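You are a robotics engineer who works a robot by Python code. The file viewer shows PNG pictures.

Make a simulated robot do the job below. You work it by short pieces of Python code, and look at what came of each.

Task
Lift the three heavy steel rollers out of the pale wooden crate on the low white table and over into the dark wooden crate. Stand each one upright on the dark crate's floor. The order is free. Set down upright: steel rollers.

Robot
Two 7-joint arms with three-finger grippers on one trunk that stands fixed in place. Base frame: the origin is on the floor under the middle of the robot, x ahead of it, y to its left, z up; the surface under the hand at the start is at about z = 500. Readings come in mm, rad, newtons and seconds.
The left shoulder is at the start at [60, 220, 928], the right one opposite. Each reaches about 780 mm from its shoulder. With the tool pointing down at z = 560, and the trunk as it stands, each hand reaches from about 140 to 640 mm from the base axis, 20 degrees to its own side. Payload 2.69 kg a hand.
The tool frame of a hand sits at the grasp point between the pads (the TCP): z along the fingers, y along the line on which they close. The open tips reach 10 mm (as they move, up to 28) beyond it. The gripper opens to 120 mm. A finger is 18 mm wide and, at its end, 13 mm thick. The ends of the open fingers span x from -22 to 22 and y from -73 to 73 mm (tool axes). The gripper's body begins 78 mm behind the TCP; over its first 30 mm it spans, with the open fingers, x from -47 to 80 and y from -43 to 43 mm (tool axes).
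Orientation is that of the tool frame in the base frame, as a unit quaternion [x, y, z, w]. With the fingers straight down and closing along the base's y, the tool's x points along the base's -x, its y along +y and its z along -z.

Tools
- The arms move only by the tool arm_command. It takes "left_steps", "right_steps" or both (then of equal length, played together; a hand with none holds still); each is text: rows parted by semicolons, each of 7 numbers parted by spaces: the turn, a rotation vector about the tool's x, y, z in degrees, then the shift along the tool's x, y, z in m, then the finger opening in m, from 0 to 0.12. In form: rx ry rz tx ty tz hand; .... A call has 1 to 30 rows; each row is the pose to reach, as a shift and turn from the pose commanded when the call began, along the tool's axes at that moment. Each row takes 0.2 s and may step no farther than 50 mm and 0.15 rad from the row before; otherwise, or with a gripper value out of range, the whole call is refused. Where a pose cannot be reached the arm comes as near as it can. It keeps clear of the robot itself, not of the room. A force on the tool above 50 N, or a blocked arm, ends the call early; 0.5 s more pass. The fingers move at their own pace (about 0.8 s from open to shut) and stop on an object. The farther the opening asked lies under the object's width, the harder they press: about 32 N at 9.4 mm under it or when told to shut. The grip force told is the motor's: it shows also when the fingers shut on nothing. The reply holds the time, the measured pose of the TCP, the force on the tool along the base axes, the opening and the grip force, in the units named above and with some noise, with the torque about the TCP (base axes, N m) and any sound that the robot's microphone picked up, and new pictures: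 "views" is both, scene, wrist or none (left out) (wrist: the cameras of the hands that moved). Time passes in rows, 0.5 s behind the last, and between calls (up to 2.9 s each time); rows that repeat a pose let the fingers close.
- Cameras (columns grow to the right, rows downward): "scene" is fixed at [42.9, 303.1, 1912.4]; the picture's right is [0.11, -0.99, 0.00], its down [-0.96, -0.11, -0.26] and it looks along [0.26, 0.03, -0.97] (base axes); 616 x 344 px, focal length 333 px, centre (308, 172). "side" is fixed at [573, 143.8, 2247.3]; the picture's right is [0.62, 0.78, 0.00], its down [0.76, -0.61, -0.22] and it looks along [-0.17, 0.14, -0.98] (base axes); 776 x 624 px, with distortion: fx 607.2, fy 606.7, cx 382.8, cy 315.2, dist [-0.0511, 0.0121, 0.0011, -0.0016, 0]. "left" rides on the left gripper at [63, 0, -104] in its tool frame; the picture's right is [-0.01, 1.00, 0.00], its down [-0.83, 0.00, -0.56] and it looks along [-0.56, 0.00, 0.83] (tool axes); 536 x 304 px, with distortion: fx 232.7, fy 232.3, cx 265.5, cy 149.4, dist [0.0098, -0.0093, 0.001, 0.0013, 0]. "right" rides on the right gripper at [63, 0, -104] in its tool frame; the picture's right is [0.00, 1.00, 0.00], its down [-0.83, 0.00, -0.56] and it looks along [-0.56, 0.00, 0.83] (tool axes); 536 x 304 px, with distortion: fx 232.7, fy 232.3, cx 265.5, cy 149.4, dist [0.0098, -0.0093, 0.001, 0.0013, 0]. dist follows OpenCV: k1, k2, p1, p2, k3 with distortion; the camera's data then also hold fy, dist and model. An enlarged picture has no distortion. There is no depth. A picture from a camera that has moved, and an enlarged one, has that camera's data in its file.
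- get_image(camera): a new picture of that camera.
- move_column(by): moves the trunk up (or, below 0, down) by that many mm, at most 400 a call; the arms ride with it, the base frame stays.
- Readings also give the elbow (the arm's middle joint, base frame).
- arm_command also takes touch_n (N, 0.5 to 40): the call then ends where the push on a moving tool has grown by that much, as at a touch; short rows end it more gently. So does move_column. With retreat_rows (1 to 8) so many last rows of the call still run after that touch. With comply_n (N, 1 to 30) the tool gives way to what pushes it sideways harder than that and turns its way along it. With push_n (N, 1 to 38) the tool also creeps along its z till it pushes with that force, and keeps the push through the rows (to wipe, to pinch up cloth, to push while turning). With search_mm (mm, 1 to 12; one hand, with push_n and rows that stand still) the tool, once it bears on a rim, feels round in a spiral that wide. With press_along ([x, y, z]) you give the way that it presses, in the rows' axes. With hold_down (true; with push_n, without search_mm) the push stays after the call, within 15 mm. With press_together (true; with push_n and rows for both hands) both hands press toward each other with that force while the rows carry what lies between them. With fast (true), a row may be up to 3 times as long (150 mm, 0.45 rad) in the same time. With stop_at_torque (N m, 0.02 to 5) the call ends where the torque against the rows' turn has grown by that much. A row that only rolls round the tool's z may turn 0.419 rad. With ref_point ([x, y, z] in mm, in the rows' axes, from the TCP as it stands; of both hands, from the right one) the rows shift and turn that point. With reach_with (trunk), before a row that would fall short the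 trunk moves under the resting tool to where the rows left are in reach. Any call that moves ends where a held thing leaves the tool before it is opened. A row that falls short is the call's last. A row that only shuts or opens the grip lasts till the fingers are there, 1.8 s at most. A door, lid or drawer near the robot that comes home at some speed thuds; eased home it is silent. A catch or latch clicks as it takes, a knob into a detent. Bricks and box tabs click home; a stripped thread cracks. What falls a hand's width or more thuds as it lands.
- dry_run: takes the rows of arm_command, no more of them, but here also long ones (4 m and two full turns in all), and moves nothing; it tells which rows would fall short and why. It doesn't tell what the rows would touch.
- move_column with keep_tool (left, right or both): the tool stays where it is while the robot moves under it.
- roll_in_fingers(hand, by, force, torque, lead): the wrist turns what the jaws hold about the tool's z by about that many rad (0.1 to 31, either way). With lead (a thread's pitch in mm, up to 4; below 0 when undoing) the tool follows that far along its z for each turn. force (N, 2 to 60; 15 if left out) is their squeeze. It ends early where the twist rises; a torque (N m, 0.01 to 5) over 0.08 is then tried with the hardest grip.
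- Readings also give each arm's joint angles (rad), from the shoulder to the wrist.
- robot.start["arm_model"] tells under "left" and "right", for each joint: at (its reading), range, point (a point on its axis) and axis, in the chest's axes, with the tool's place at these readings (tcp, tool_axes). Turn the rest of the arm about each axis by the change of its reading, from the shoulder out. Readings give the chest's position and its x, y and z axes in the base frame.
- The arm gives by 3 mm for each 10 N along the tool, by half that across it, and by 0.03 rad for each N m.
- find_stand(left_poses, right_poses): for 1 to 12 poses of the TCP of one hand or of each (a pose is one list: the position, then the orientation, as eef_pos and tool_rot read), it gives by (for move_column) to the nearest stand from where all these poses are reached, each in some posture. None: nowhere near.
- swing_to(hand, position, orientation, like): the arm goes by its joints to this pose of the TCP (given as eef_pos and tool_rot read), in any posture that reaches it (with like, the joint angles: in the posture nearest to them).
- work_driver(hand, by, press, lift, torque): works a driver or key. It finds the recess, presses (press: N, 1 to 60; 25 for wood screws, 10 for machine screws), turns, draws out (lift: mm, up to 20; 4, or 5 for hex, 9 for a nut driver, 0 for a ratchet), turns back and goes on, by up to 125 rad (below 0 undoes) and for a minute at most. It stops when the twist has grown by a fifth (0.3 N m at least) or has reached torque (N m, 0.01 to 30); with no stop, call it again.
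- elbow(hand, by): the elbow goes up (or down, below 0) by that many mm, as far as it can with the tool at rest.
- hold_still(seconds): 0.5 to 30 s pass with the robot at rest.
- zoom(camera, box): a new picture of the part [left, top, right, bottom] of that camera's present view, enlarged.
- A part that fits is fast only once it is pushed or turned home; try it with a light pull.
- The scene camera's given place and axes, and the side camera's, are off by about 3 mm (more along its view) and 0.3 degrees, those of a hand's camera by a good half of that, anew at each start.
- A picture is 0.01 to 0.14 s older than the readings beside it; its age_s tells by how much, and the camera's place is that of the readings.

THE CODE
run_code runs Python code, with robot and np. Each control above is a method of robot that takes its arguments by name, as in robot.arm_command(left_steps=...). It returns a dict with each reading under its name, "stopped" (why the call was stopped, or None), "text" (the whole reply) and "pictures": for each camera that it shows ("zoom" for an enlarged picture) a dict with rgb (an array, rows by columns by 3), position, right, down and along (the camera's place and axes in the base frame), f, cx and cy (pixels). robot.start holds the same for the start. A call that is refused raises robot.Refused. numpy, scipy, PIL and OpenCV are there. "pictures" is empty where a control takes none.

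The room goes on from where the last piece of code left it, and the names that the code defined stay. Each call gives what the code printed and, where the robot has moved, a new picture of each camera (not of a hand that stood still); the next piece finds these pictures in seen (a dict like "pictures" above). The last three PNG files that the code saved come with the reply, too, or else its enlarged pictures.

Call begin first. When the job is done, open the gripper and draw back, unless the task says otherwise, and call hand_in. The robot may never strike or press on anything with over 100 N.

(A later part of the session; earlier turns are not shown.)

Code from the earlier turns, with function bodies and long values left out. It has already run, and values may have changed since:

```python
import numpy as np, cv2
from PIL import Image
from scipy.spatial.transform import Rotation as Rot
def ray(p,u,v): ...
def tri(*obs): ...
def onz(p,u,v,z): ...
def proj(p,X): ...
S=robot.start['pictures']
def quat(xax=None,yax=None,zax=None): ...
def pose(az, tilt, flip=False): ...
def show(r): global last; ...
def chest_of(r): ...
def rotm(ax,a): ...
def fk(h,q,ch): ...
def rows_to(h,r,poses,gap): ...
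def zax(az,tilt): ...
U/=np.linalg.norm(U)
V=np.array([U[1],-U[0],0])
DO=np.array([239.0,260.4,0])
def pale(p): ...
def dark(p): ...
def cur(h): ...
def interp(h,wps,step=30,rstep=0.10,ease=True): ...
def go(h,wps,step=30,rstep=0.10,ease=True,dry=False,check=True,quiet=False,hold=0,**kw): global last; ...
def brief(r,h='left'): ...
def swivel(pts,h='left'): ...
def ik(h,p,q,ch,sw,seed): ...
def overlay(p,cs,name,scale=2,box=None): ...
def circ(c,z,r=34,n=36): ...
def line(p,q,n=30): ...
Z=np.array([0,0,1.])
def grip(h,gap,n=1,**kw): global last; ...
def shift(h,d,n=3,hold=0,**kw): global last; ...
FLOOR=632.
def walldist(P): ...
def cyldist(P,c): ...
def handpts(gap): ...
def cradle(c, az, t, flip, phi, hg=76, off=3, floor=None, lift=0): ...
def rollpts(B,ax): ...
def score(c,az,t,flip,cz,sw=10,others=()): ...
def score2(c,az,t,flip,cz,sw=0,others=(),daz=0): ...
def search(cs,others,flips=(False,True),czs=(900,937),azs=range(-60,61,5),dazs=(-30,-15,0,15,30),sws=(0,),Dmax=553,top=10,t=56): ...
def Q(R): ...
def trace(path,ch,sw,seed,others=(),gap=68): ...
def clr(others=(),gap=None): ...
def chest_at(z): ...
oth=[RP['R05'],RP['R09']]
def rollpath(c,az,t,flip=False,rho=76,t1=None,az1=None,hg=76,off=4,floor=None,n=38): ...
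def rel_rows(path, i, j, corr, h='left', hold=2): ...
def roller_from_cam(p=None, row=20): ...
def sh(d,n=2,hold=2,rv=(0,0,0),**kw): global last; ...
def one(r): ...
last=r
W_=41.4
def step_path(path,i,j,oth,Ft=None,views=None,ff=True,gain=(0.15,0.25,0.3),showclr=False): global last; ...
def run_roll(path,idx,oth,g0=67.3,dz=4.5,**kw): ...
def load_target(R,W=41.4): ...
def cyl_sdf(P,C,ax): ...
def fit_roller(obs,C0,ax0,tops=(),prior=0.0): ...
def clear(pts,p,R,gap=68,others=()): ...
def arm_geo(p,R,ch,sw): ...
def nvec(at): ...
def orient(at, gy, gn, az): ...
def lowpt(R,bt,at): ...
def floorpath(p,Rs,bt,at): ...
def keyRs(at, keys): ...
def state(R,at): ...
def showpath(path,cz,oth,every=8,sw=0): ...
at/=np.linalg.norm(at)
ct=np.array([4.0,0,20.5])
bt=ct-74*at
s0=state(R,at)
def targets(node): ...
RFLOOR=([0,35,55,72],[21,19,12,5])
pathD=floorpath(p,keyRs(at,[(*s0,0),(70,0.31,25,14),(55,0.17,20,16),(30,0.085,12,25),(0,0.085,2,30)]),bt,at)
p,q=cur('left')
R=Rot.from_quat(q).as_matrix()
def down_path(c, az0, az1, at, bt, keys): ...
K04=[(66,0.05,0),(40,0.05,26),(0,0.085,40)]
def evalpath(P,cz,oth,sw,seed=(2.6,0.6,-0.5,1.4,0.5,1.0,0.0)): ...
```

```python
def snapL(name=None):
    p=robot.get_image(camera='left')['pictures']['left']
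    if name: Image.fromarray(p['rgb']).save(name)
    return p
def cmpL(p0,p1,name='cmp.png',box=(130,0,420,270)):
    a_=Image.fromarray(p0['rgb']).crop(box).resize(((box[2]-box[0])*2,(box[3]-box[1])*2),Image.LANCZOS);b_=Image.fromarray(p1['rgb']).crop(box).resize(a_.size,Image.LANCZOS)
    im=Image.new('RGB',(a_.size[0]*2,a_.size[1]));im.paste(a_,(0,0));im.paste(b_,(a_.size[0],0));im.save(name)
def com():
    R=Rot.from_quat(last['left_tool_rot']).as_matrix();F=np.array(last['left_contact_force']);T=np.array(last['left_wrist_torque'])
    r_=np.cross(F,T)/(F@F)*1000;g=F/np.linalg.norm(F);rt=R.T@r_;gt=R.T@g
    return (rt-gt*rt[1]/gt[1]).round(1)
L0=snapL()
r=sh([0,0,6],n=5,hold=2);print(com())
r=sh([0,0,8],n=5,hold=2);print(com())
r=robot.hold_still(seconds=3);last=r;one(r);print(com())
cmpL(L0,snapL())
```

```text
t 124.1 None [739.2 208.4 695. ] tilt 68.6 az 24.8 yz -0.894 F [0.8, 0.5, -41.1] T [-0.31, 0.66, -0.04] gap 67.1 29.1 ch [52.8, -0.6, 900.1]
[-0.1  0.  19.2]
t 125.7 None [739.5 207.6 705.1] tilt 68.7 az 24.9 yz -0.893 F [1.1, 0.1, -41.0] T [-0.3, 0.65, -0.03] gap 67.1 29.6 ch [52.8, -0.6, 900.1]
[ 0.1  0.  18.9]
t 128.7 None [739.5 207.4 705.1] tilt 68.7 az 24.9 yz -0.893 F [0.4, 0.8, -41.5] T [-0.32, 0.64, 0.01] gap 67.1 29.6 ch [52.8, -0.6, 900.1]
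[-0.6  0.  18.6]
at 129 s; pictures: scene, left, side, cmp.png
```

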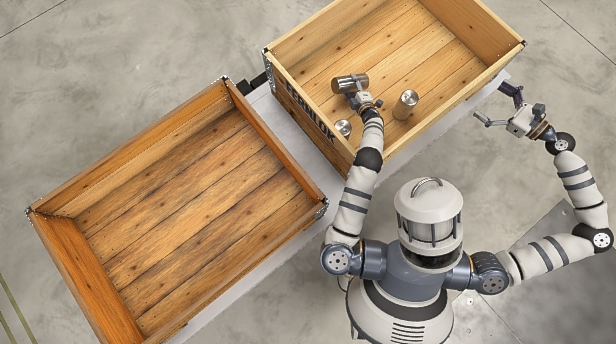

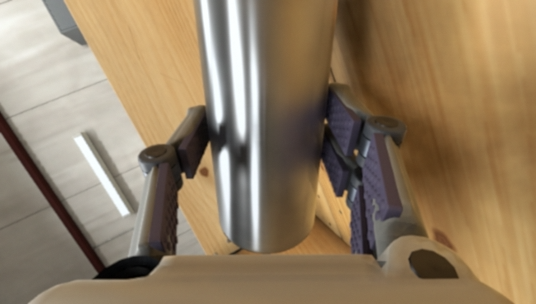

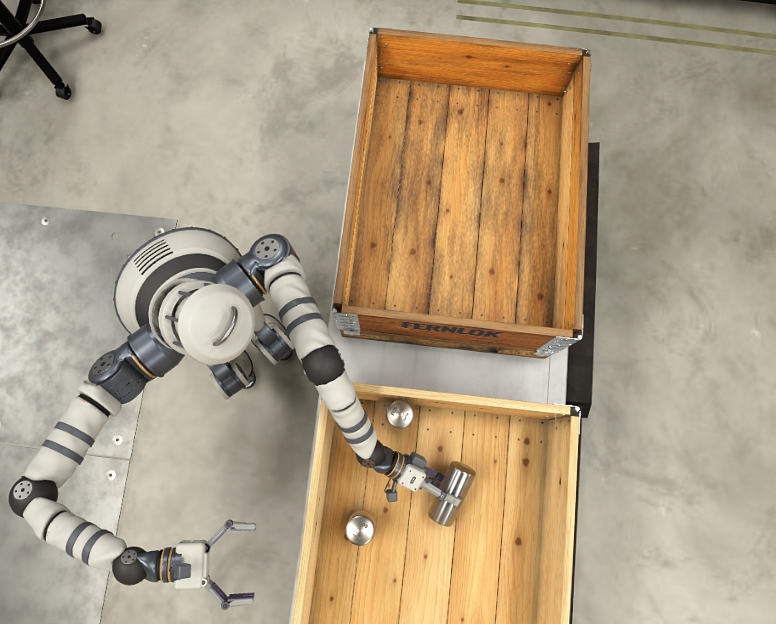

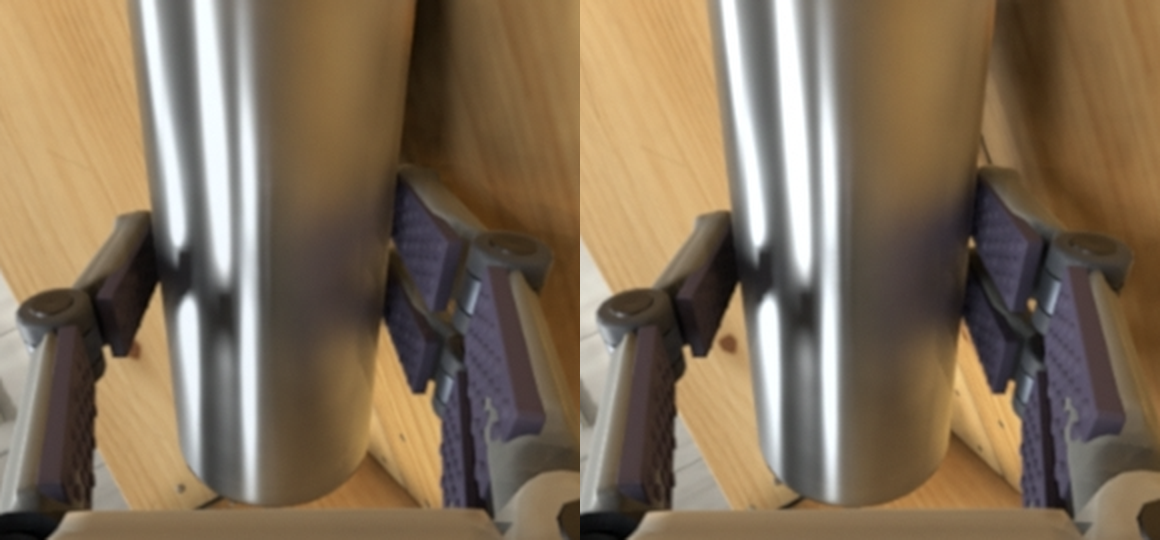

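```python
ct=np.array([0.,0,19]);bt=ct-74*at
def wp(wrist,ph,gn,az,at_=None):
    R=orient(at if at_ is None else at_,np.sin(np.radians(ph))*np.sqrt(1-gn*gn),gn,az);return np.array(wrist,float)+220.4*R[:,2],Q(R)
def carry(wps,oth,step=8,rstep=0.03,**kw):
    # checks the roller's clearance along the way first
    poses=interp('left',wps,step,rstep);m=999;mo=999
    for p,q in poses:
        R=Rot.from_quat(q).as_matrix();P=np.vstack([rollpts(p+R@bt,R@at),rollpts(p+R@bt,R@at)[:12]+74*(R@at),handpts(68)@R.T+p]);m=min(m,walldist(P).min())
        for c in oth: mo=min(mo,cyldist(P,c).min())
    print('rows',len(poses),'least wall gap %.0f, other rollers %.0f'%(m,mo));assert m>25 and mo>15
    r=go('left',wps,step=step,rstep=rstep,quiet=True,hold=2 if len(poses)<=28 else 0,**kw);one(r);print('   q',r['left_joint angles'],'el',r['left_elbow'],'com',com());clr(oth);return r
r=carry([wp([552,125,790],78,0.15,25),wp([548,127,815],86,0.0,26)],oth,step=6,rstep=0.02)
cmpL(L0,snapL())
```

```text
rows 24 least wall gap 109, other rollers 48
t 133.9 None [745.  222.2 811.8] tilt 89.9 az 26.2 yz -0.997 F [-0.1, -0.6, -41.8] T [-0.36, 0.66, -0.03] gap 67.1 29.3 ch [52.9, -0.5, 899.9]
   q [2.588, -0.199, 0.052, 1.213, 0.841, 0.963, 0.976] el [337.0, 161.9, 983.4] com [-0.8  0.  18. ]
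   clr arm/hand/other/floor [ 46. 109.  46. 126.] D 492 sw -2 fk-meas [-0.6 -0.8 -0.7]
at 134 s; pictures: scene, left, side, cmp.png
```

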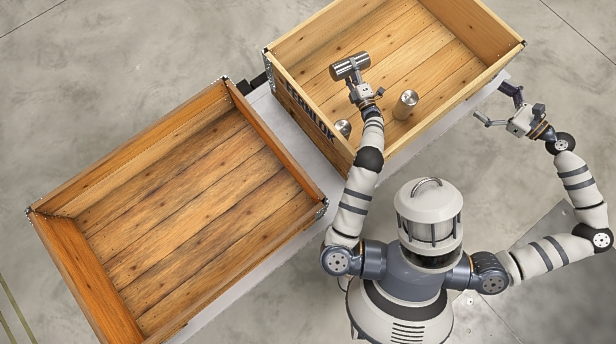

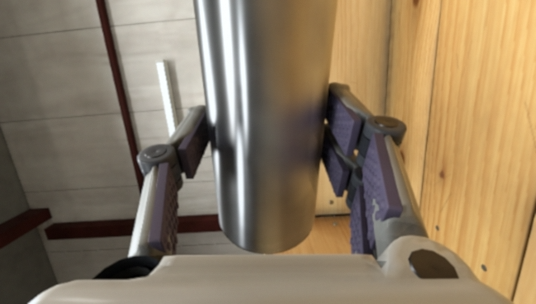

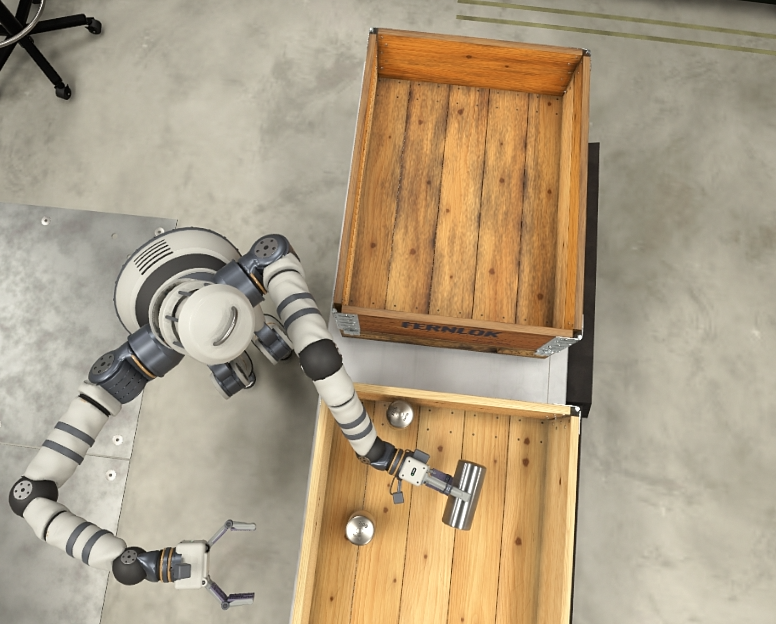

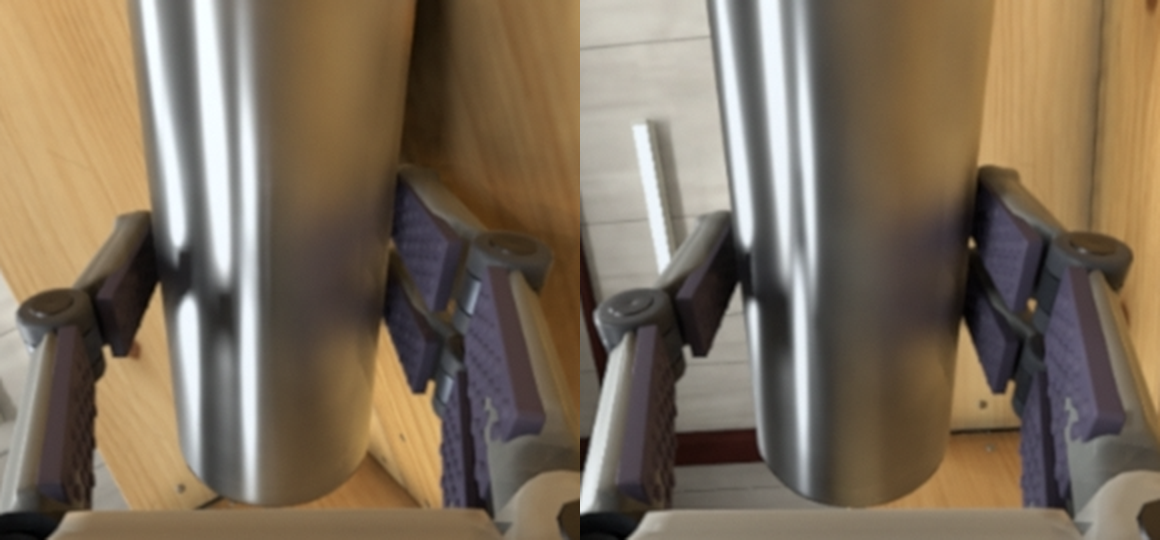

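```python
r=carry([wp([540,130,840],87,-0.06,28)],oth,step=6,rstep=0.02)
r=robot.move_column(by=85,touch_n=12);last=r;one(r);print(r['left_joint angles'],com());clr(oth)
cmpL(L0,snapL())
```

```text
rows 10 least wall gap 98, other rollers 50
t 136.4 None [733.9 233.  851.6] tilt 93.0 az 27.8 yz -0.996 F [0.1, 0.0, -40.7] T [-0.32, 0.62, -0.02] gap 67.1 29.8 ch [52.7, -0.4, 899.9]
   q [2.684, -0.195, 0.052, 1.292, 0.846, 0.998, 0.979] el [327.9, 163.9, 1008.7] com [ 0.1  0.  17.2]
   clr arm/hand/other/floor [ 59.  98.  51. 165.] D 481 sw -3 fk-meas [ 0.7 -1.1 -0.1]
t 142.6 None [733.9 232.5 934.6] tilt 93.1 az 27.8 yz -0.997 F [0.6, -0.2, -42.4] T [-0.33, 0.57, -0.01] gap 67.1 29.3 ch [36.7, 1.0, 987.0]
[2.463, -0.023, 0.307, 1.183, 0.679, 1.096, 0.789] [-0.6  0.  15.5]
   clr arm/hand/other/floor [106. 124. 116. 248.] D 497 sw 16 fk-meas [0.8 0.9 1.7]
at 143 s; pictures: scene, right, left, side, cmp.png
```

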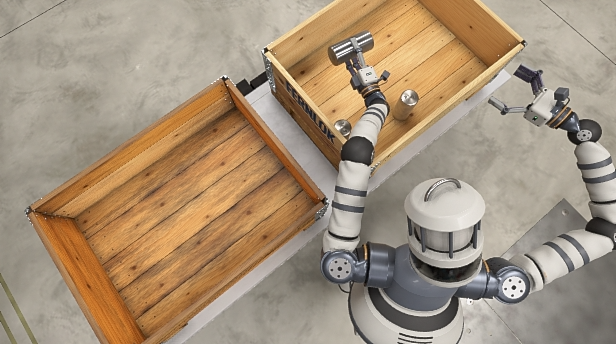

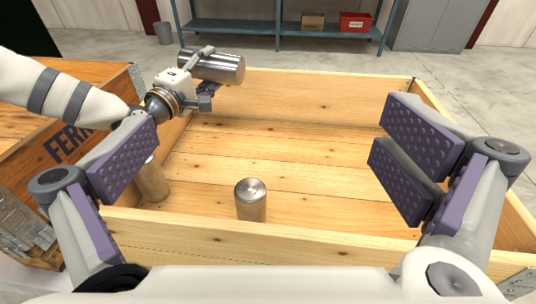

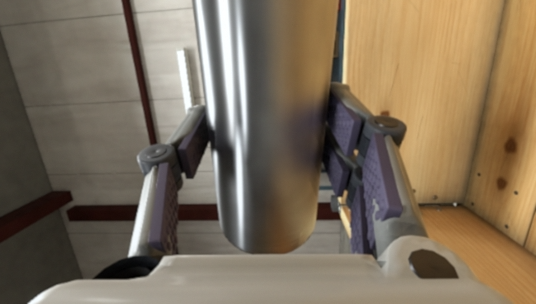

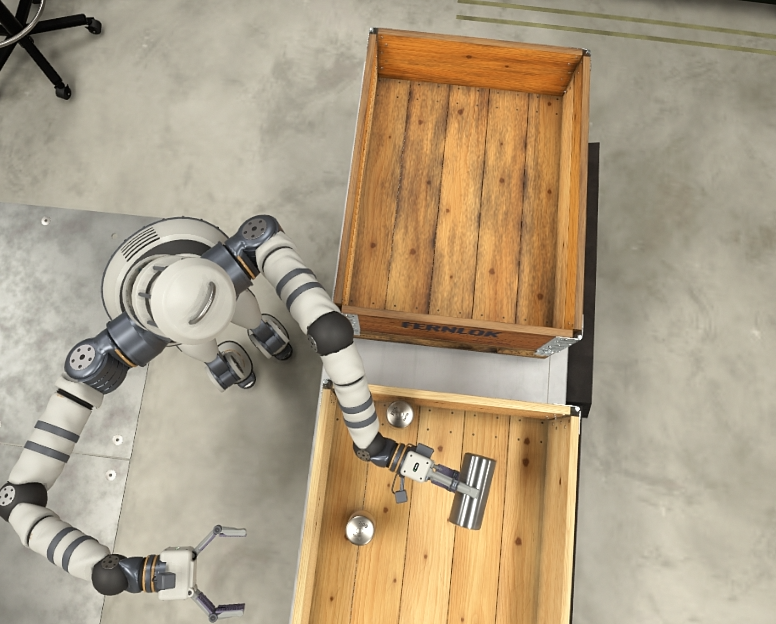

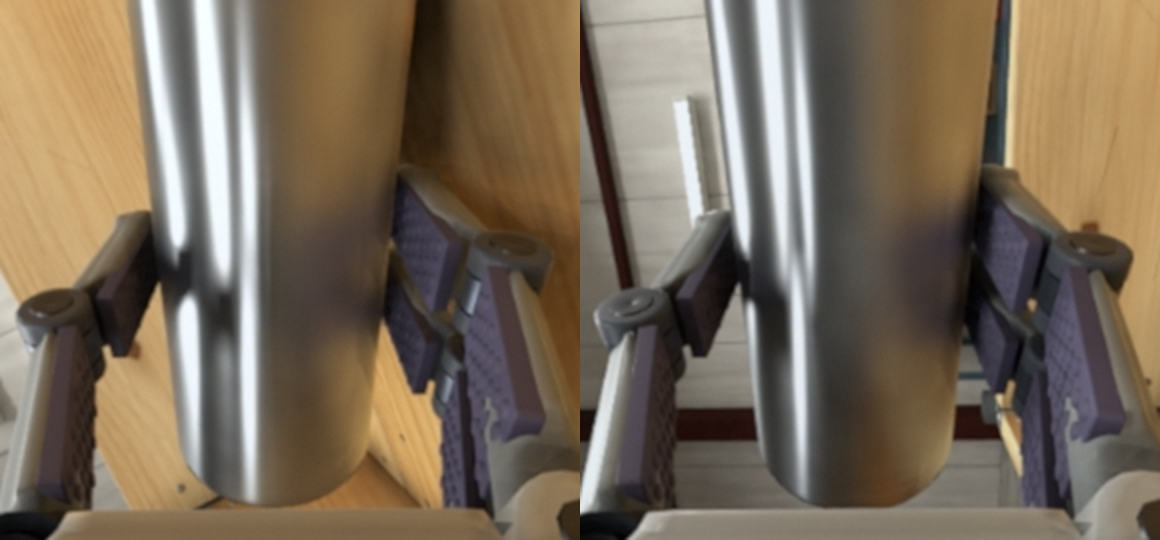

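```python
La=snapL()
for i in range(2):
    r=robot.hold_still(seconds=2);last=r;one(r);print(com())
cmpL(La,snapL())
cR04=DO+420*U-240*V;print(cR04)
```

```text
t 144.6 None [733.2 232.8 936.1] tilt 93.1 az 27.8 yz -0.997 F [0.1, 0.4, -40.1] T [-0.32, 0.58, 0.0] gap 67.1 29.7 ch [36.5, 1.0, 987.0]
[-0.3  0.  16.5]
t 146.6 None [733.2 232.8 936.1] tilt 93.3 az 27.8 yz -0.996 F [-0.4, 0.3, -41.3] T [-0.34, 0.6, 0.03] gap 67.1 29.4 ch [36.5, 1.0, 987.0]
[-0.5  0.  16.7]
[366.939 726.91    0.   ]
at 147 s; pictures: scene, side, cmp.png
```

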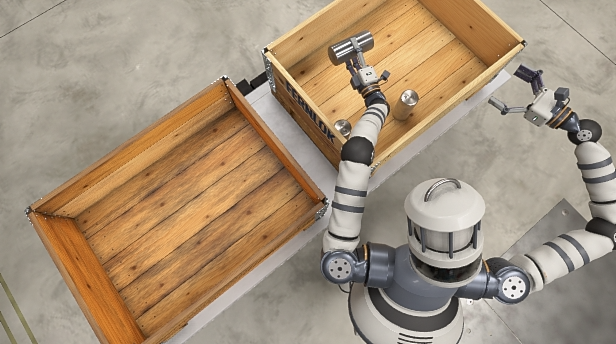

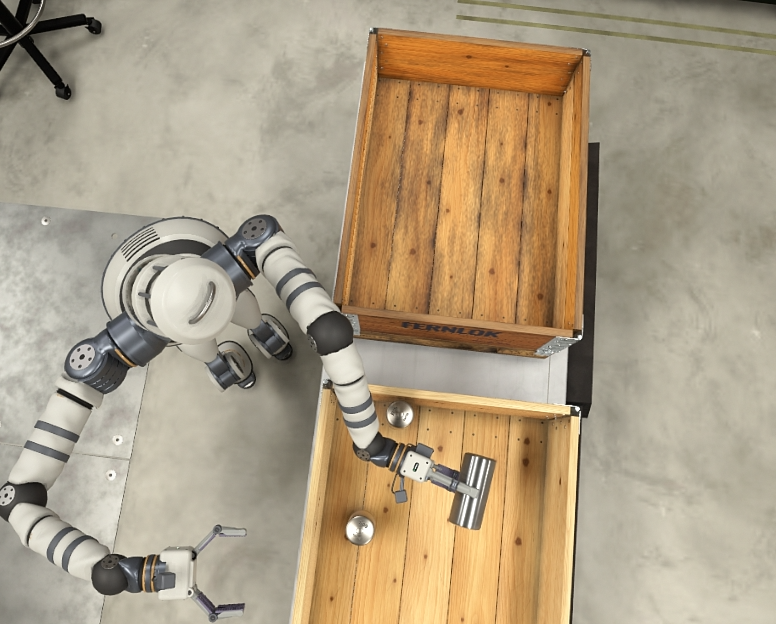

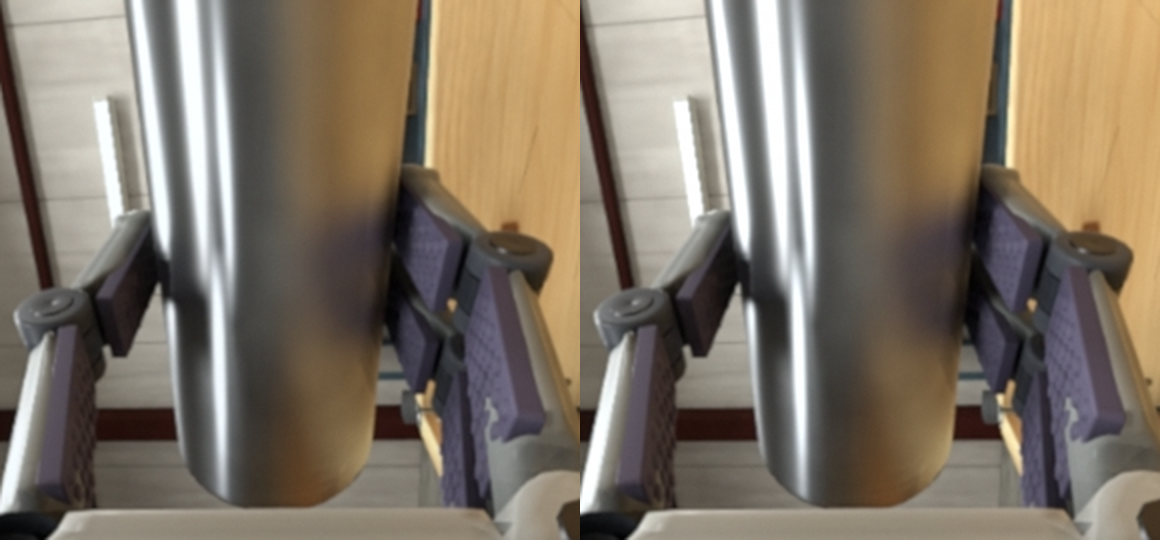

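```python
ct=np.array([0.,0,16.5]);bt=ct-74*at
K04=[(66,0.0,0),(40,0.03,26),(0,0.085,40)]
PD=down_path(cR04,55,38,at,bt,K04);showpath(PD,987,[],every=22)
w0=PD[0][0]-220.4*PD[0][1][:,2]
r=carry([wp([440,300,925],87,-0.07,38)],oth,step=11,rstep=0.03)
if not r['stopped'] and com()[2]<20:
    r=carry([wp([300,460,925],87,-0.07,50)],oth,step=11,rstep=0.03)
cmpL(La,snapL())
```

```text
0 [290. 760. 693.] wrist [164. 580. 709.] yz -0.91 lean 66 D 464 clr [ 92. 152. 999.   4.] rollerwall 117
22 [315. 754. 710.] wrist [173. 589. 742.] yz -0.69 lean 44 D 455 clr [107. 139. 999.  17.] rollerwall 116
44 [341. 740. 716.] wrist [185. 592. 763.] yz -0.37 lean 22 D 450 clr [118. 132. 999.  18.] rollerwall 113
66 [359. 721. 713.] wrist [191. 590. 768.] yz 0.00 lean 5 D 448 clr [122. 129. 999.  21.] rollerwall 110
rows 24 least wall gap 50, other rollers 105
t 151.8 None [611.9 436.1 937.9] tilt 93.2 az 37.9 yz -0.997 F [-0.6, 0.3, -40.9] T [-0.41, 0.54, 0.03] gap 67.1 29.0 ch [35.5, 2.6, 985.8]
   q [2.766, 0.356, 0.045, 1.782, 0.408, 1.272, 1.061] el [271.9, 320.0, 1142.4] com [ 0.2  0.  16.6]
   clr arm/hand/other/floor [ 72.  51. 122. 251.] D 396 sw 16 fk-meas [0.6 0.5 1.1]
rows 26 least wall gap 51, other rollers 124
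t 158.6 None [439.3 626.7 946.4] tilt 93.4 az 50.4 yz -0.997 F [0.2, 0.5, -42.3] T [-0.52, 0.45, 0.01] gap 67.1 29.7 ch [35.9, 2.9, 985.6]
   q [2.911, 0.344, -0.689, 2.039, 0.166, 1.234, 1.658] el [235.6, 332.2, 1171.5] com [ 0.4  0.  16.3]
   clr arm/hand/other/floor [ 95.  82. 262. 260.] D 342 sw -12 fk-meas [ 0.4  0.2 -0.4]
at 159 s; pictures: scene, left, side, cmp.png
```

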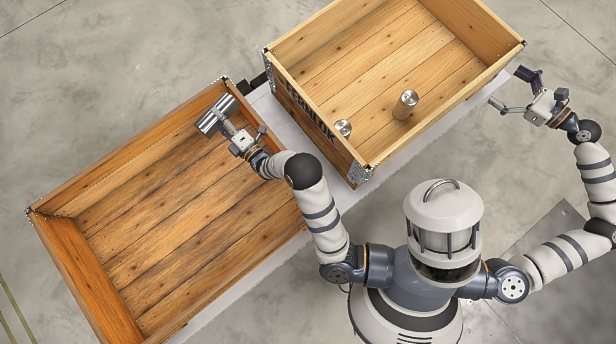

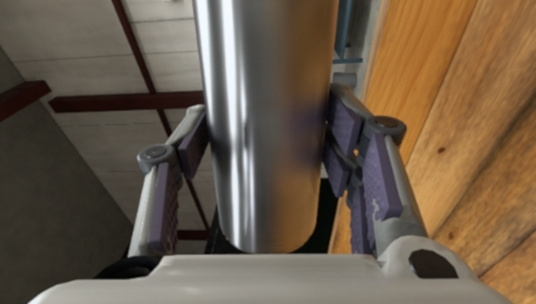

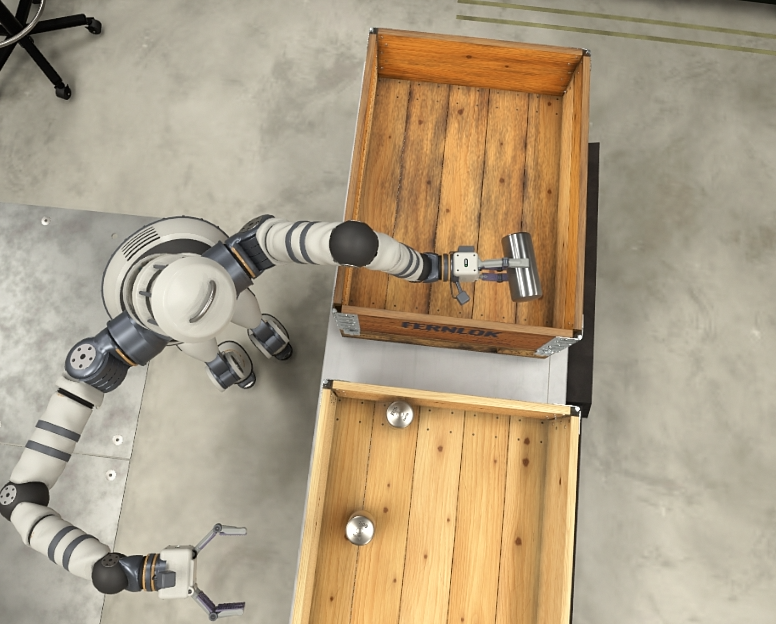

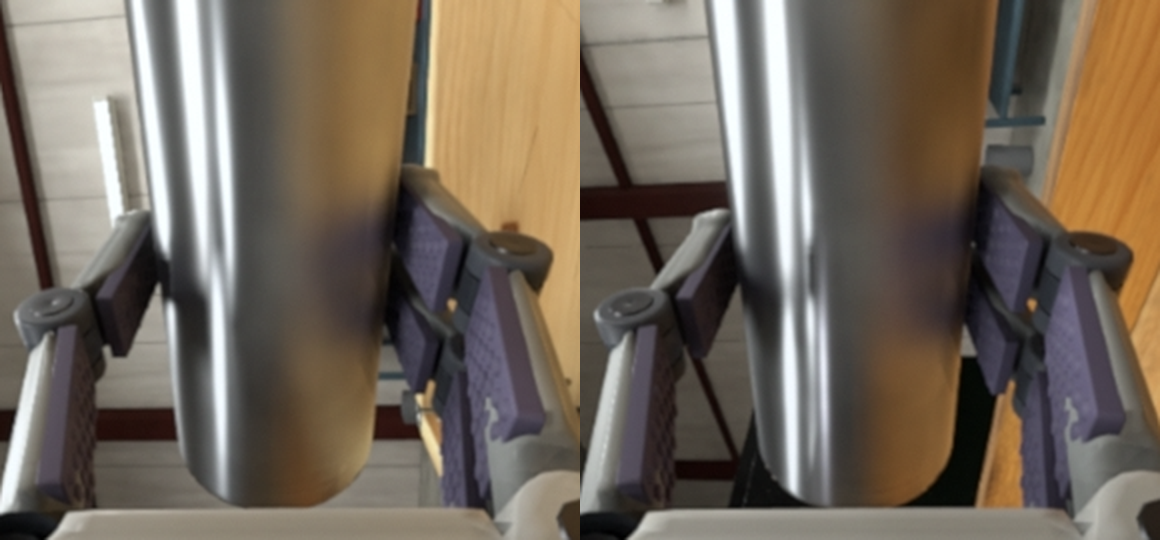

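```python
K04=[(66,0.15,0),(40,0.10,26),(0,0.085,40)]
PD=down_path(cR04,55,38,at,bt,K04);showpath(PD,987,[],every=11)
w0=PD[0][0]-220.4*PD[0][1][:,2]
r=carry([wp([w0[0]+20,w0[1]-15,860],87,-0.04,55)],oth,step=10,rstep=0.03)
def ov_roller(pic,name,scale=2):
    p,q=cur('left');R=Rot.from_quat(q).as_matrix();B=p+R@bt;ax=R@at
    e1=np.cross(ax,[0.3,0.9,0.1]);e1/=np.linalg.norm(e1);e2=np.cross(ax,e1)
    P=[B+ax*h+34*(np.cos(t)*e1+np.sin(t)*e2) for h in (2,146) for t in np.linspace(0,6.28,48,endpoint=False)]
    v=pic['position']-B;v=v-ax*(v@ax);d=np.linalg.norm(v);v/=d;s=np.cross(ax,v);c_=34/d
    for sg in (-1,1): P+=[B+ax*h+34*(c_*v+sg*np.sqrt(1-c_*c_)*s) for h in np.linspace(2,146,30)]
    overlay(pic,[[X for X in P if (X-pic['position'])@pic['along']>20]],name,scale)
def zbox(cam,X,hw,hh):
    u,v=proj(S[cam],X);return [float(round(x)) for x in (max(u-hw,0),max(v-hh,0),u+hw,v+hh)]
ov_roller(snapL(),'o1.png')
A1=robot.zoom(camera='side',box=zbox('side',cur('left')[0],65,52))['pictures']['zoom'];ov_roller(A1,'o2.png',1)
```

```text
0 [295. 767. 696.] wrist [172. 591. 743.] yz -0.90 lean 66 D 455 clr [107. 139. 999.   7.] rollerwall 112
11 [307. 764. 705.] wrist [175. 595. 754.] yz -0.81 lean 55 D 454 clr [112. 134. 999.  17.] rollerwall 112
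22 [319. 759. 711.] wrist [179. 596. 761.] yz -0.69 lean 44 D 453 clr [116. 130. 999.  26.] rollerwall 114
33 [332. 751. 715.] wrist [184. 596. 768.] yz -0.54 lean 33 D 451 clr [121. 127. 999.  25.] rollerwall 113
44 [343. 742. 717.] wrist [189. 595. 772.] yz -0.37 lean 23 D 450 clr [123. 128. 999.  23.] rollerwall 107
55 [352. 732. 715.] wrist [191. 592. 771.] yz -0.19 lean 12 D 448 clr [123. 131. 999.  21.] rollerwall 106
66 [359. 721. 713.] wrist [191. 590. 768.] yz 0.00 lean 5 D 448 clr [122. 129. 999.  21.] rollerwall 110
rows 22 least wall gap 77, other rollers 264
t 164.2 None [319.4 758.1 866.2] tilt 92.2 az 55.0 yz -0.998 F [0.4, 1.1, -40.9] T [-0.57, 0.36, 0.02] gap 67.1 29.6 ch [35.0, 4.1, 986.1]
   q [2.552, 0.653, -0.958, 1.775, -0.014, 1.34, 2.075] el [244.3, 415.2, 1071.8] com [-0.8  0.  16.5]
   clr arm/hand/other/floor [140. 137. 369. 180.] D 398 sw -34 fk-meas [-0.4 -0.1  0.4]
at 164 s; pictures: scene, left, side, o1.png, o2.png
```

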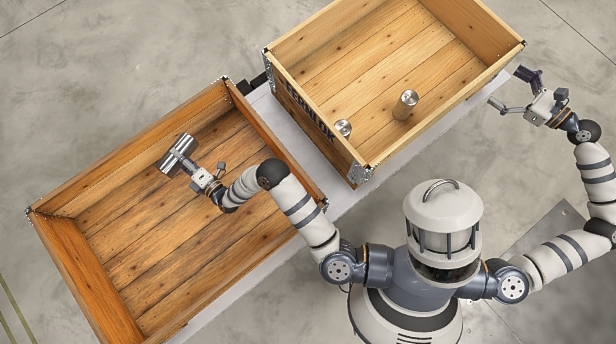

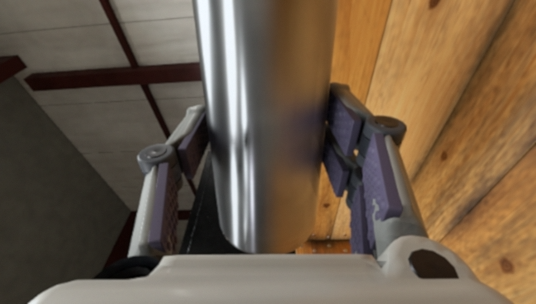

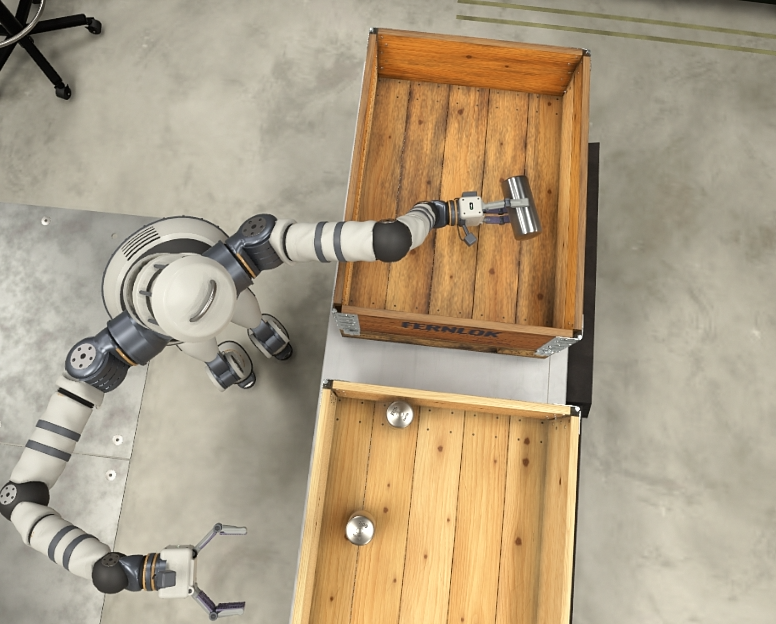

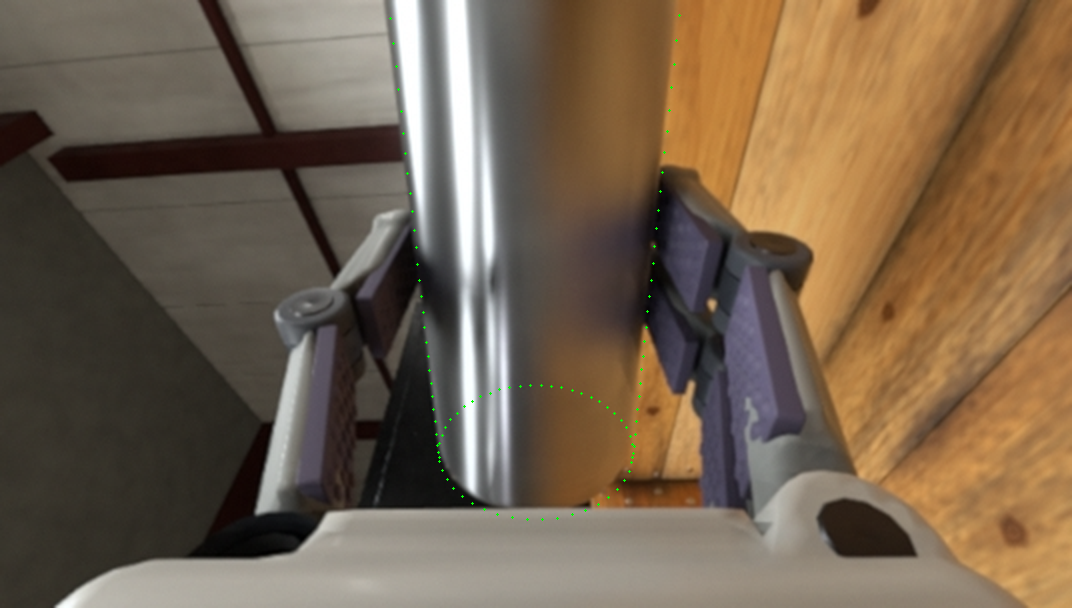

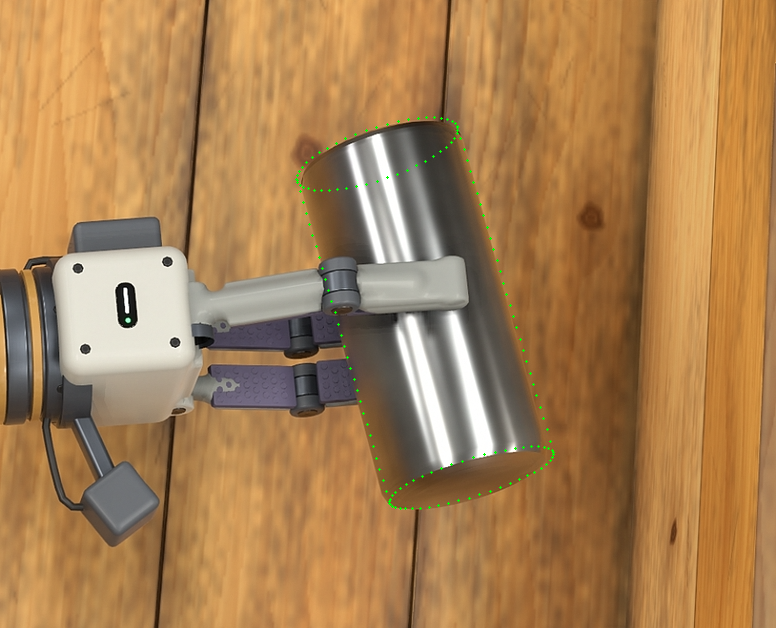

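```python
r=carry([wp([w0[0]+3,w0[1]-3,785],82,0.03,55),(PD[0][0]+20*Z,Q(PD[0][1]))],oth,step=7,rstep=0.025)
def touch_down(maxn=14,stepz=2.5,thr=37.5):
    for i in range(maxn):
        r=sh([0,0,-stepz],n=2,hold=2)
        if r['stopped'] or -r['left_contact_force'][2]<thr: return True
    return False
if not r['stopped'] and com()[2]<20: touch_down()
clr([]);print('plan z',PD[0][0])
```

```text
rows 28 least wall gap 96, other rollers 394
t 171.1 None [298.1 767.  716.1] tilt 77.6 az 55.3 yz -0.904 F [0.7, -0.3, -41.9] T [-0.54, 0.36, 0.01] gap 67.1 28.9 ch [35.2, 3.8, 983.4]
   q [2.155, 0.777, -0.724, 1.55, -0.035, 1.199, 1.838] el [246.7, 439.6, 977.6] com [-0.2  0.  15.8]
   clr arm/hand/other/floor [ 97. 137. 322.  28.] D 440 sw -42 fk-meas [-1.3  0.9  0.1]
t 172.0 None [297.2 766.7 714.1] tilt 77.6 az 55.3 yz -0.904 F [0.7, 0.0, -41.4] T [-0.56, 0.37, 0.04] gap 67.1 28.7 ch [35.2, 3.7, 983.4]
t 172.8 None [294.6 767.2 711.6] tilt 77.6 az 55.3 yz -0.904 F [-0.3, 0.9, -41.2] T [-0.57, 0.36, 0.04] gap 67.1 29.3 ch [35.2, 3.7, 983.4]
t 173.9 None [297.5 767.4 708.8] tilt 77.6 az 55.3 yz -0.904 F [0.9, -0.8, -40.6] T [-0.56, 0.35, 0.0] gap 67.1 29.7 ch [35.2, 3.7, 983.4]
t 174.9 None [295.4 769.5 707.2] tilt 77.6 az 55.3 yz -0.904 F [0.8, -0.1, -41.1] T [-0.58, 0.38, -0.01] gap 67.1 29.2 ch [35.1, 3.6, 983.4]
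t 175.7 None [295.6 768.3 703.2] tilt 77.6 az 55.3 yz -0.904 F [0.1, 0.2, -40.8] T [-0.56, 0.39, -0.01] gap 67.1 29.6 ch [35.2, 3.6, 983.4]
t 176.6 None [296.1 768.3 701.8] tilt 77.6 az 55.3 yz -0.904 F [0.9, 0.0, -42.1] T [-0.56, 0.34, 0.0] gap 67.1 28.9 ch [35.2, 3.7, 983.4]
t 177.5 None [295.9 768.4 699.5] tilt 77.6 az 55.3 yz -0.904 F [-0.7, -0.2, -40.6] T [-0.53, 0.39, 0.05] gap 67.1 29.0 ch [35.2, 3.6, 983.4]
t 178.4 None [295.7 767.6 696.6] tilt 77.6 az 55.3 yz -0.904 F [-0.2, 0.5, -41.6] T [-0.55, 0.38, -0.01] gap 67.1 29.6 ch [35.2, 3.6, 983.4]
t 179.3 None [296.  768.4 694.5] tilt 77.8 az 55.2 yz -0.907 F [-1.7, 0.7, -38.1] T [-0.57, 0.2, 0.02] gap 67.1 29.2 ch [35.0, 3.4, 983.5]
t 180.2 None [296.  767.9 694.7] tilt 78.3 az 55.2 yz -0.912 F [-1.4, 1.8, -31.8] T [-0.57, -0.09, 0.07] gap 67.1 29.3 ch [34.2, 3.5, 982.6]
   clr arm/hand/other/floor [ 85. 138. 999.   7.] D 452 sw -42 fk-meas [-1.   0.9 -1.1]
plan z [295.242 767.13  695.651]
at 180 s; pictures: scene, left, side
```

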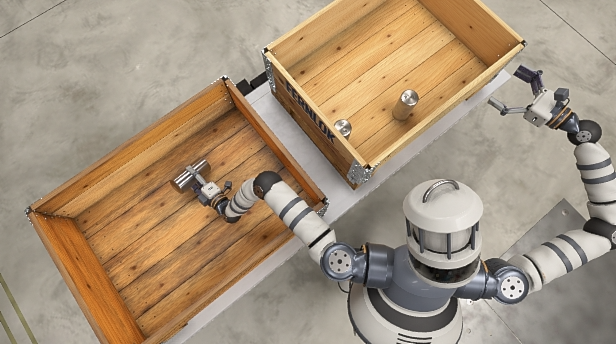

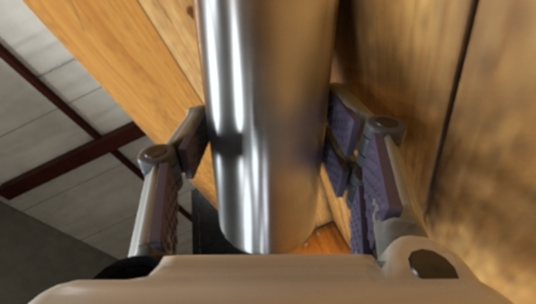

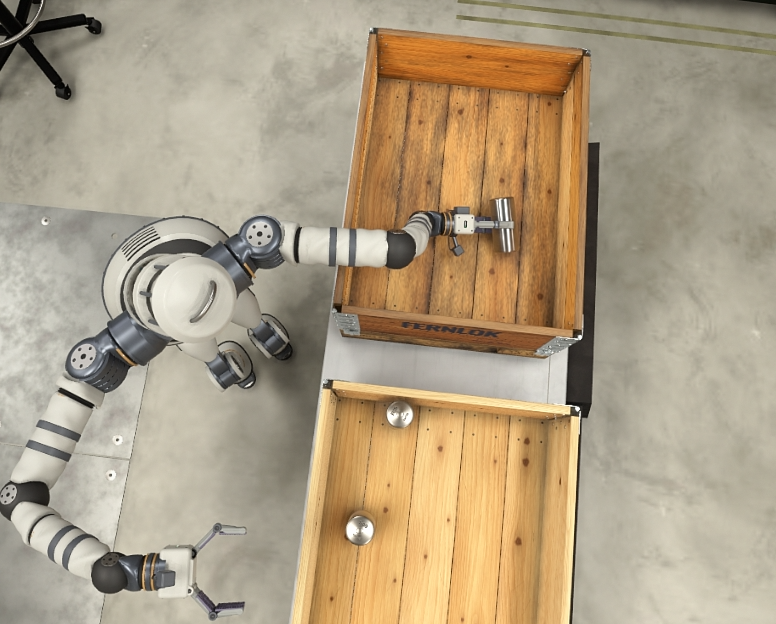

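```python
p,q=cur('left');R=Rot.from_quat(q).as_matrix();s0=state(R,at);print(s0)
PD=floorpath(p,keyRs(at,[(*s0,0),(40,0.10,49,27),(0,0.07,38,40)]),bt,at)
print(robot.dry_run(left_steps=rel_rows(PD[::3],0,22,[0,0,0]))['text'])
k=run_roll(PD,[0,3,7,11,15,19,23,27,31,35,39,43],[],g0=67.1,dz=4)
ov_roller(snapL(),'o1.png')
```

```text
(np.float64(67.09270456099053), np.float64(0.14012477605752982), np.float64(55.21818051317596))
every row is in reach
3 None p [299.7 767.4 699.6] dev [ 0.6 -0.   2.1] rdev [0.2 0.2 0.3] yz -0.89 F [-2.5, 1.0, -31.1] Ft [ -2.   1. -33.] T [-0.61, -0.04, 0.0] gap 67.1
7 None p [304.1 765.7 700.6] dev [ 0.6 -0.8 -0.3] rdev [0.  0.2 0.3] yz -0.86 F [-1.1, 1.6, -33.0] Ft [ -2.   1. -32.] T [-0.56, 0.02, 0.06] gap 67.1
11 None p [307.1 764.1 703.9] dev [-0.8 -1.2 -0.1] rdev [ 0.4 -0.   0.3] yz -0.82 F [-1.5, 4.0, -29.6] Ft [ -3.   2. -30.] T [-0.36, -0.08, 0.19] gap 67.1
15 None p [313.9 763.8 707.5] dev [1.5 0.1 0.8] rdev [0.2 0.4 0.6] yz -0.78 F [-4.1, 0.9, -26.8] Ft [ -3.   2. -28.] T [-0.58, 0.09, -0.03] gap 67.1
19 None p [316.5 760.3 709.1] dev [-0.4 -1.5 -0.1] rdev [0.1 0.4 0.4] yz -0.74 F [-3.5, 2.4, -21.3] Ft [ -3.   2. -27.] T [-0.52, 0.02, 0.02] gap 67.1
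23 None p [320.6 758.7 711.9] dev [-0.8 -0.8  0.7] rdev [0.4 0.1 0.8] yz -0.68 F [-3.0, 2.3, -23.4] Ft [ -3.   3. -26.] T [-0.47, 0.02, 0.05] gap 67.1
27 None p [325.9 756.7 713.3] dev [-0.1 -0.3  0.2] rdev [ 0.3 -0.2  0.8] yz -0.63 F [-3.1, 2.6, -20.7] Ft [ -4.   3. -24.] T [-0.35, 0.11, 0.09] gap 67.1
31 None p [331.3 753.  714.2] dev [ 0.8 -1.5 -0.4] rdev [0.3 0.  1. ] yz -0.57 F [-3.0, 2.2, -24.6] Ft [ -3.   3. -23.] T [-0.38, 0.25, 0.04] gap 67.1
35 None p [335.1 749.8 716.8] dev [ 0.2 -1.8  1.1] rdev [ 0.2 -0.4  1.2] yz -0.51 F [-3.0, 4.4, -20.8] Ft [ -2.   2. -22.] T [-0.04, 0.29, 0.13] gap 67.1
39 None p [340.5 747.4 717.7] dev [ 1.3 -1.   1.2] rdev [0.2 0.1 1.6] yz -0.44 F [-3.1, 3.0, -22.9] Ft [ -1.   1. -22.] T [-0.15, 0.43, 0.01] gap 67.1
43 None p [343.  743.4 717.2] dev [-0.2 -1.5  0.4] rdev [ 0.3 -0.1  1.1] yz -0.39 F [1.6, -0.2, -20.0] Ft [ -0.   0. -22.] T [-0.18, 0.13, 0.02] gap 67.1
   clr arm/hand/other/floor [ 63. 127. 999.  23.] D 447 sw -66 fk-meas [0.2 0.3 0.4]
at 194 s; pictures: scene, left, side, o1.png
```

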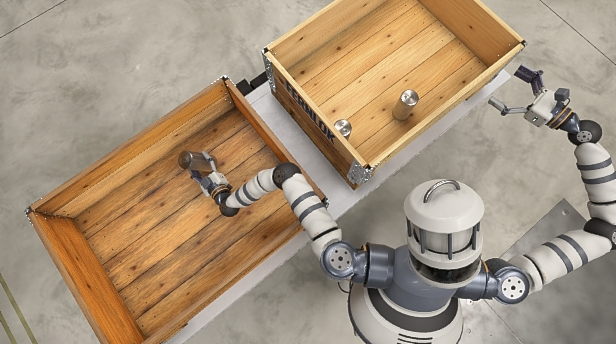

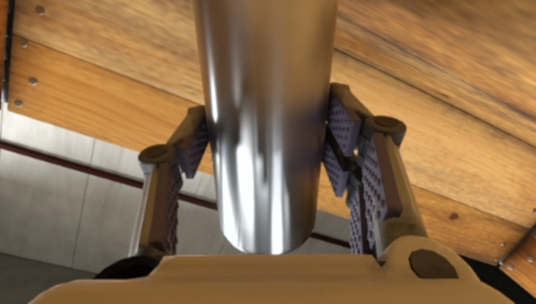

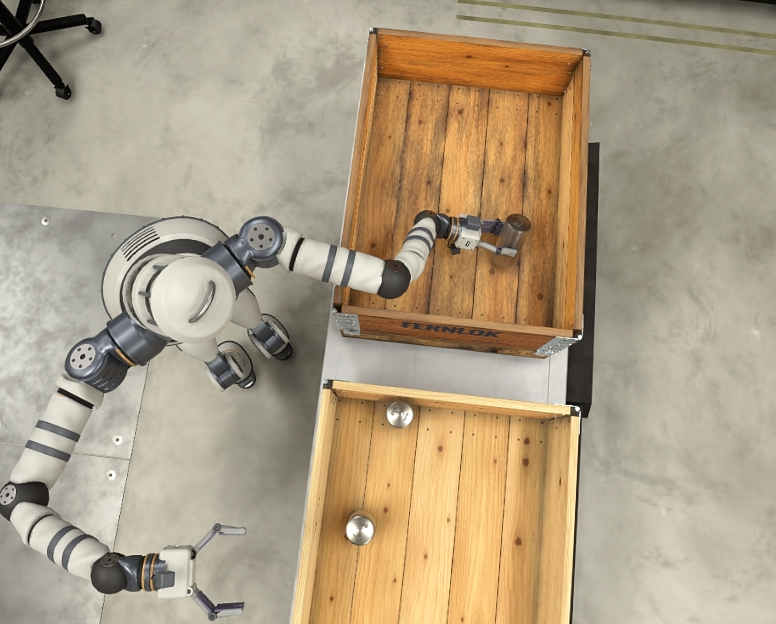

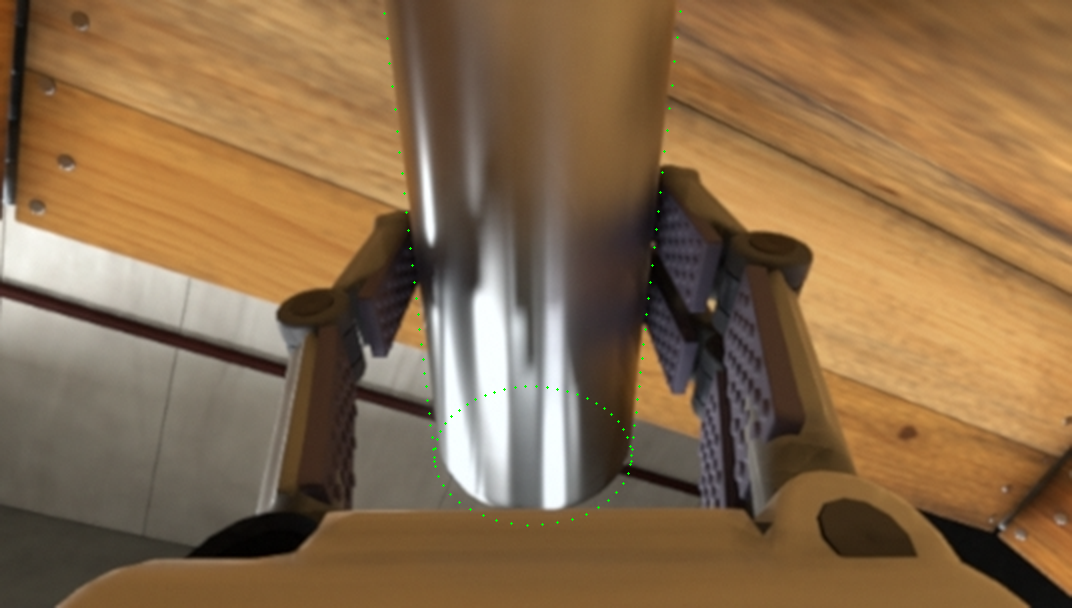

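```python
def clrv(others=()):
    p,R,pts,_=fk('left',last['left_joint angles'],chest_of(last));pm,qm=cur('left')
    return np.array(clear(pts,pm,Rot.from_quat(qm).as_matrix(),last['left_finger_gap'],others))
def run_roll(path,idx,oth,g0=67.3,dz=4.5,cmin=25,**kw):
    for i,j in zip(idx[:-1],idx[1:]):
        r=step_path(path,i,j,oth,**kw)
        dev=cur('left')[0]-path[j][0];c=clrv(oth)
        if r['stopped'] or abs(r['left_finger_gap']-g0)>1.5 or abs(dev[2])>dz or c[:3].min()<cmin:
            print('HALT at',j);clr(oth);return j
    clr(oth);return j
k=run_roll(PD,[43,47,51,55,58,61,64,67],[],g0=67.1,dz=4)
ov_roller(snapL(),'o1.png')
```

```text
47 None p [347.  739.9 717.1] dev [ 0.1 -1.2  0.3] rdev [0.1 0.3 0.8] yz -0.33 F [0.9, -1.6, -22.3] Ft [  1.  -1. -22.] T [-0.42, 0.25, -0.04] gap 67.1
51 None p [351.5 736.6 716.7] dev [ 1.1 -0.6  0.4] rdev [ 0.3 -0.   1.1] yz -0.26 F [0.9, -2.9, -21.0] Ft [  1.  -2. -21.] T [-0.39, 0.27, -0.08] gap 67.1
55 None p [352.7 731.6 716.2] dev [-0.8 -1.5  0.7] rdev [ 0.3 -0.1  1.1] yz -0.19 F [1.4, -4.5, -20.3] Ft [  1.  -3. -21.] T [-0.22, 0.09, -0.06] gap 66.2
58 None p [355.6 728.  714.6] dev [ 0.1 -2.  -0.1] rdev [0.4 0.  1.5] yz -0.13 F [-0.5, -5.1, -21.0] Ft [  1.  -5. -21.] T [-0.13, 0.29, -0.04] gap 67.0
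61 None p [358.6 723.3 714.2] dev [ 1.2 -3.5  0.5] rdev [ 0.5 -0.   1.7] yz -0.08 F [-0.2, -5.9, -18.4] Ft [  1.  -6. -21.] T [-0.1, 0.42, -0.01] gap 67.0
64 None p [357.6 721.5 713.3] dev [-1.4 -2.4  0.6] rdev [-0.1 -0.   2. ] yz -0.02 F [-1.8, -4.7, -20.3] Ft [ -1.  -6. -21.] T [0.07, 0.57, 0.08] gap 67.0
HALT at 64
   clr arm/hand/other/floor [ 24. 131. 999.  20.] D 444 sw -78 fk-meas [1.  0.7 0.7]
at 202 s; pictures: scene, left, side, o1.png
```

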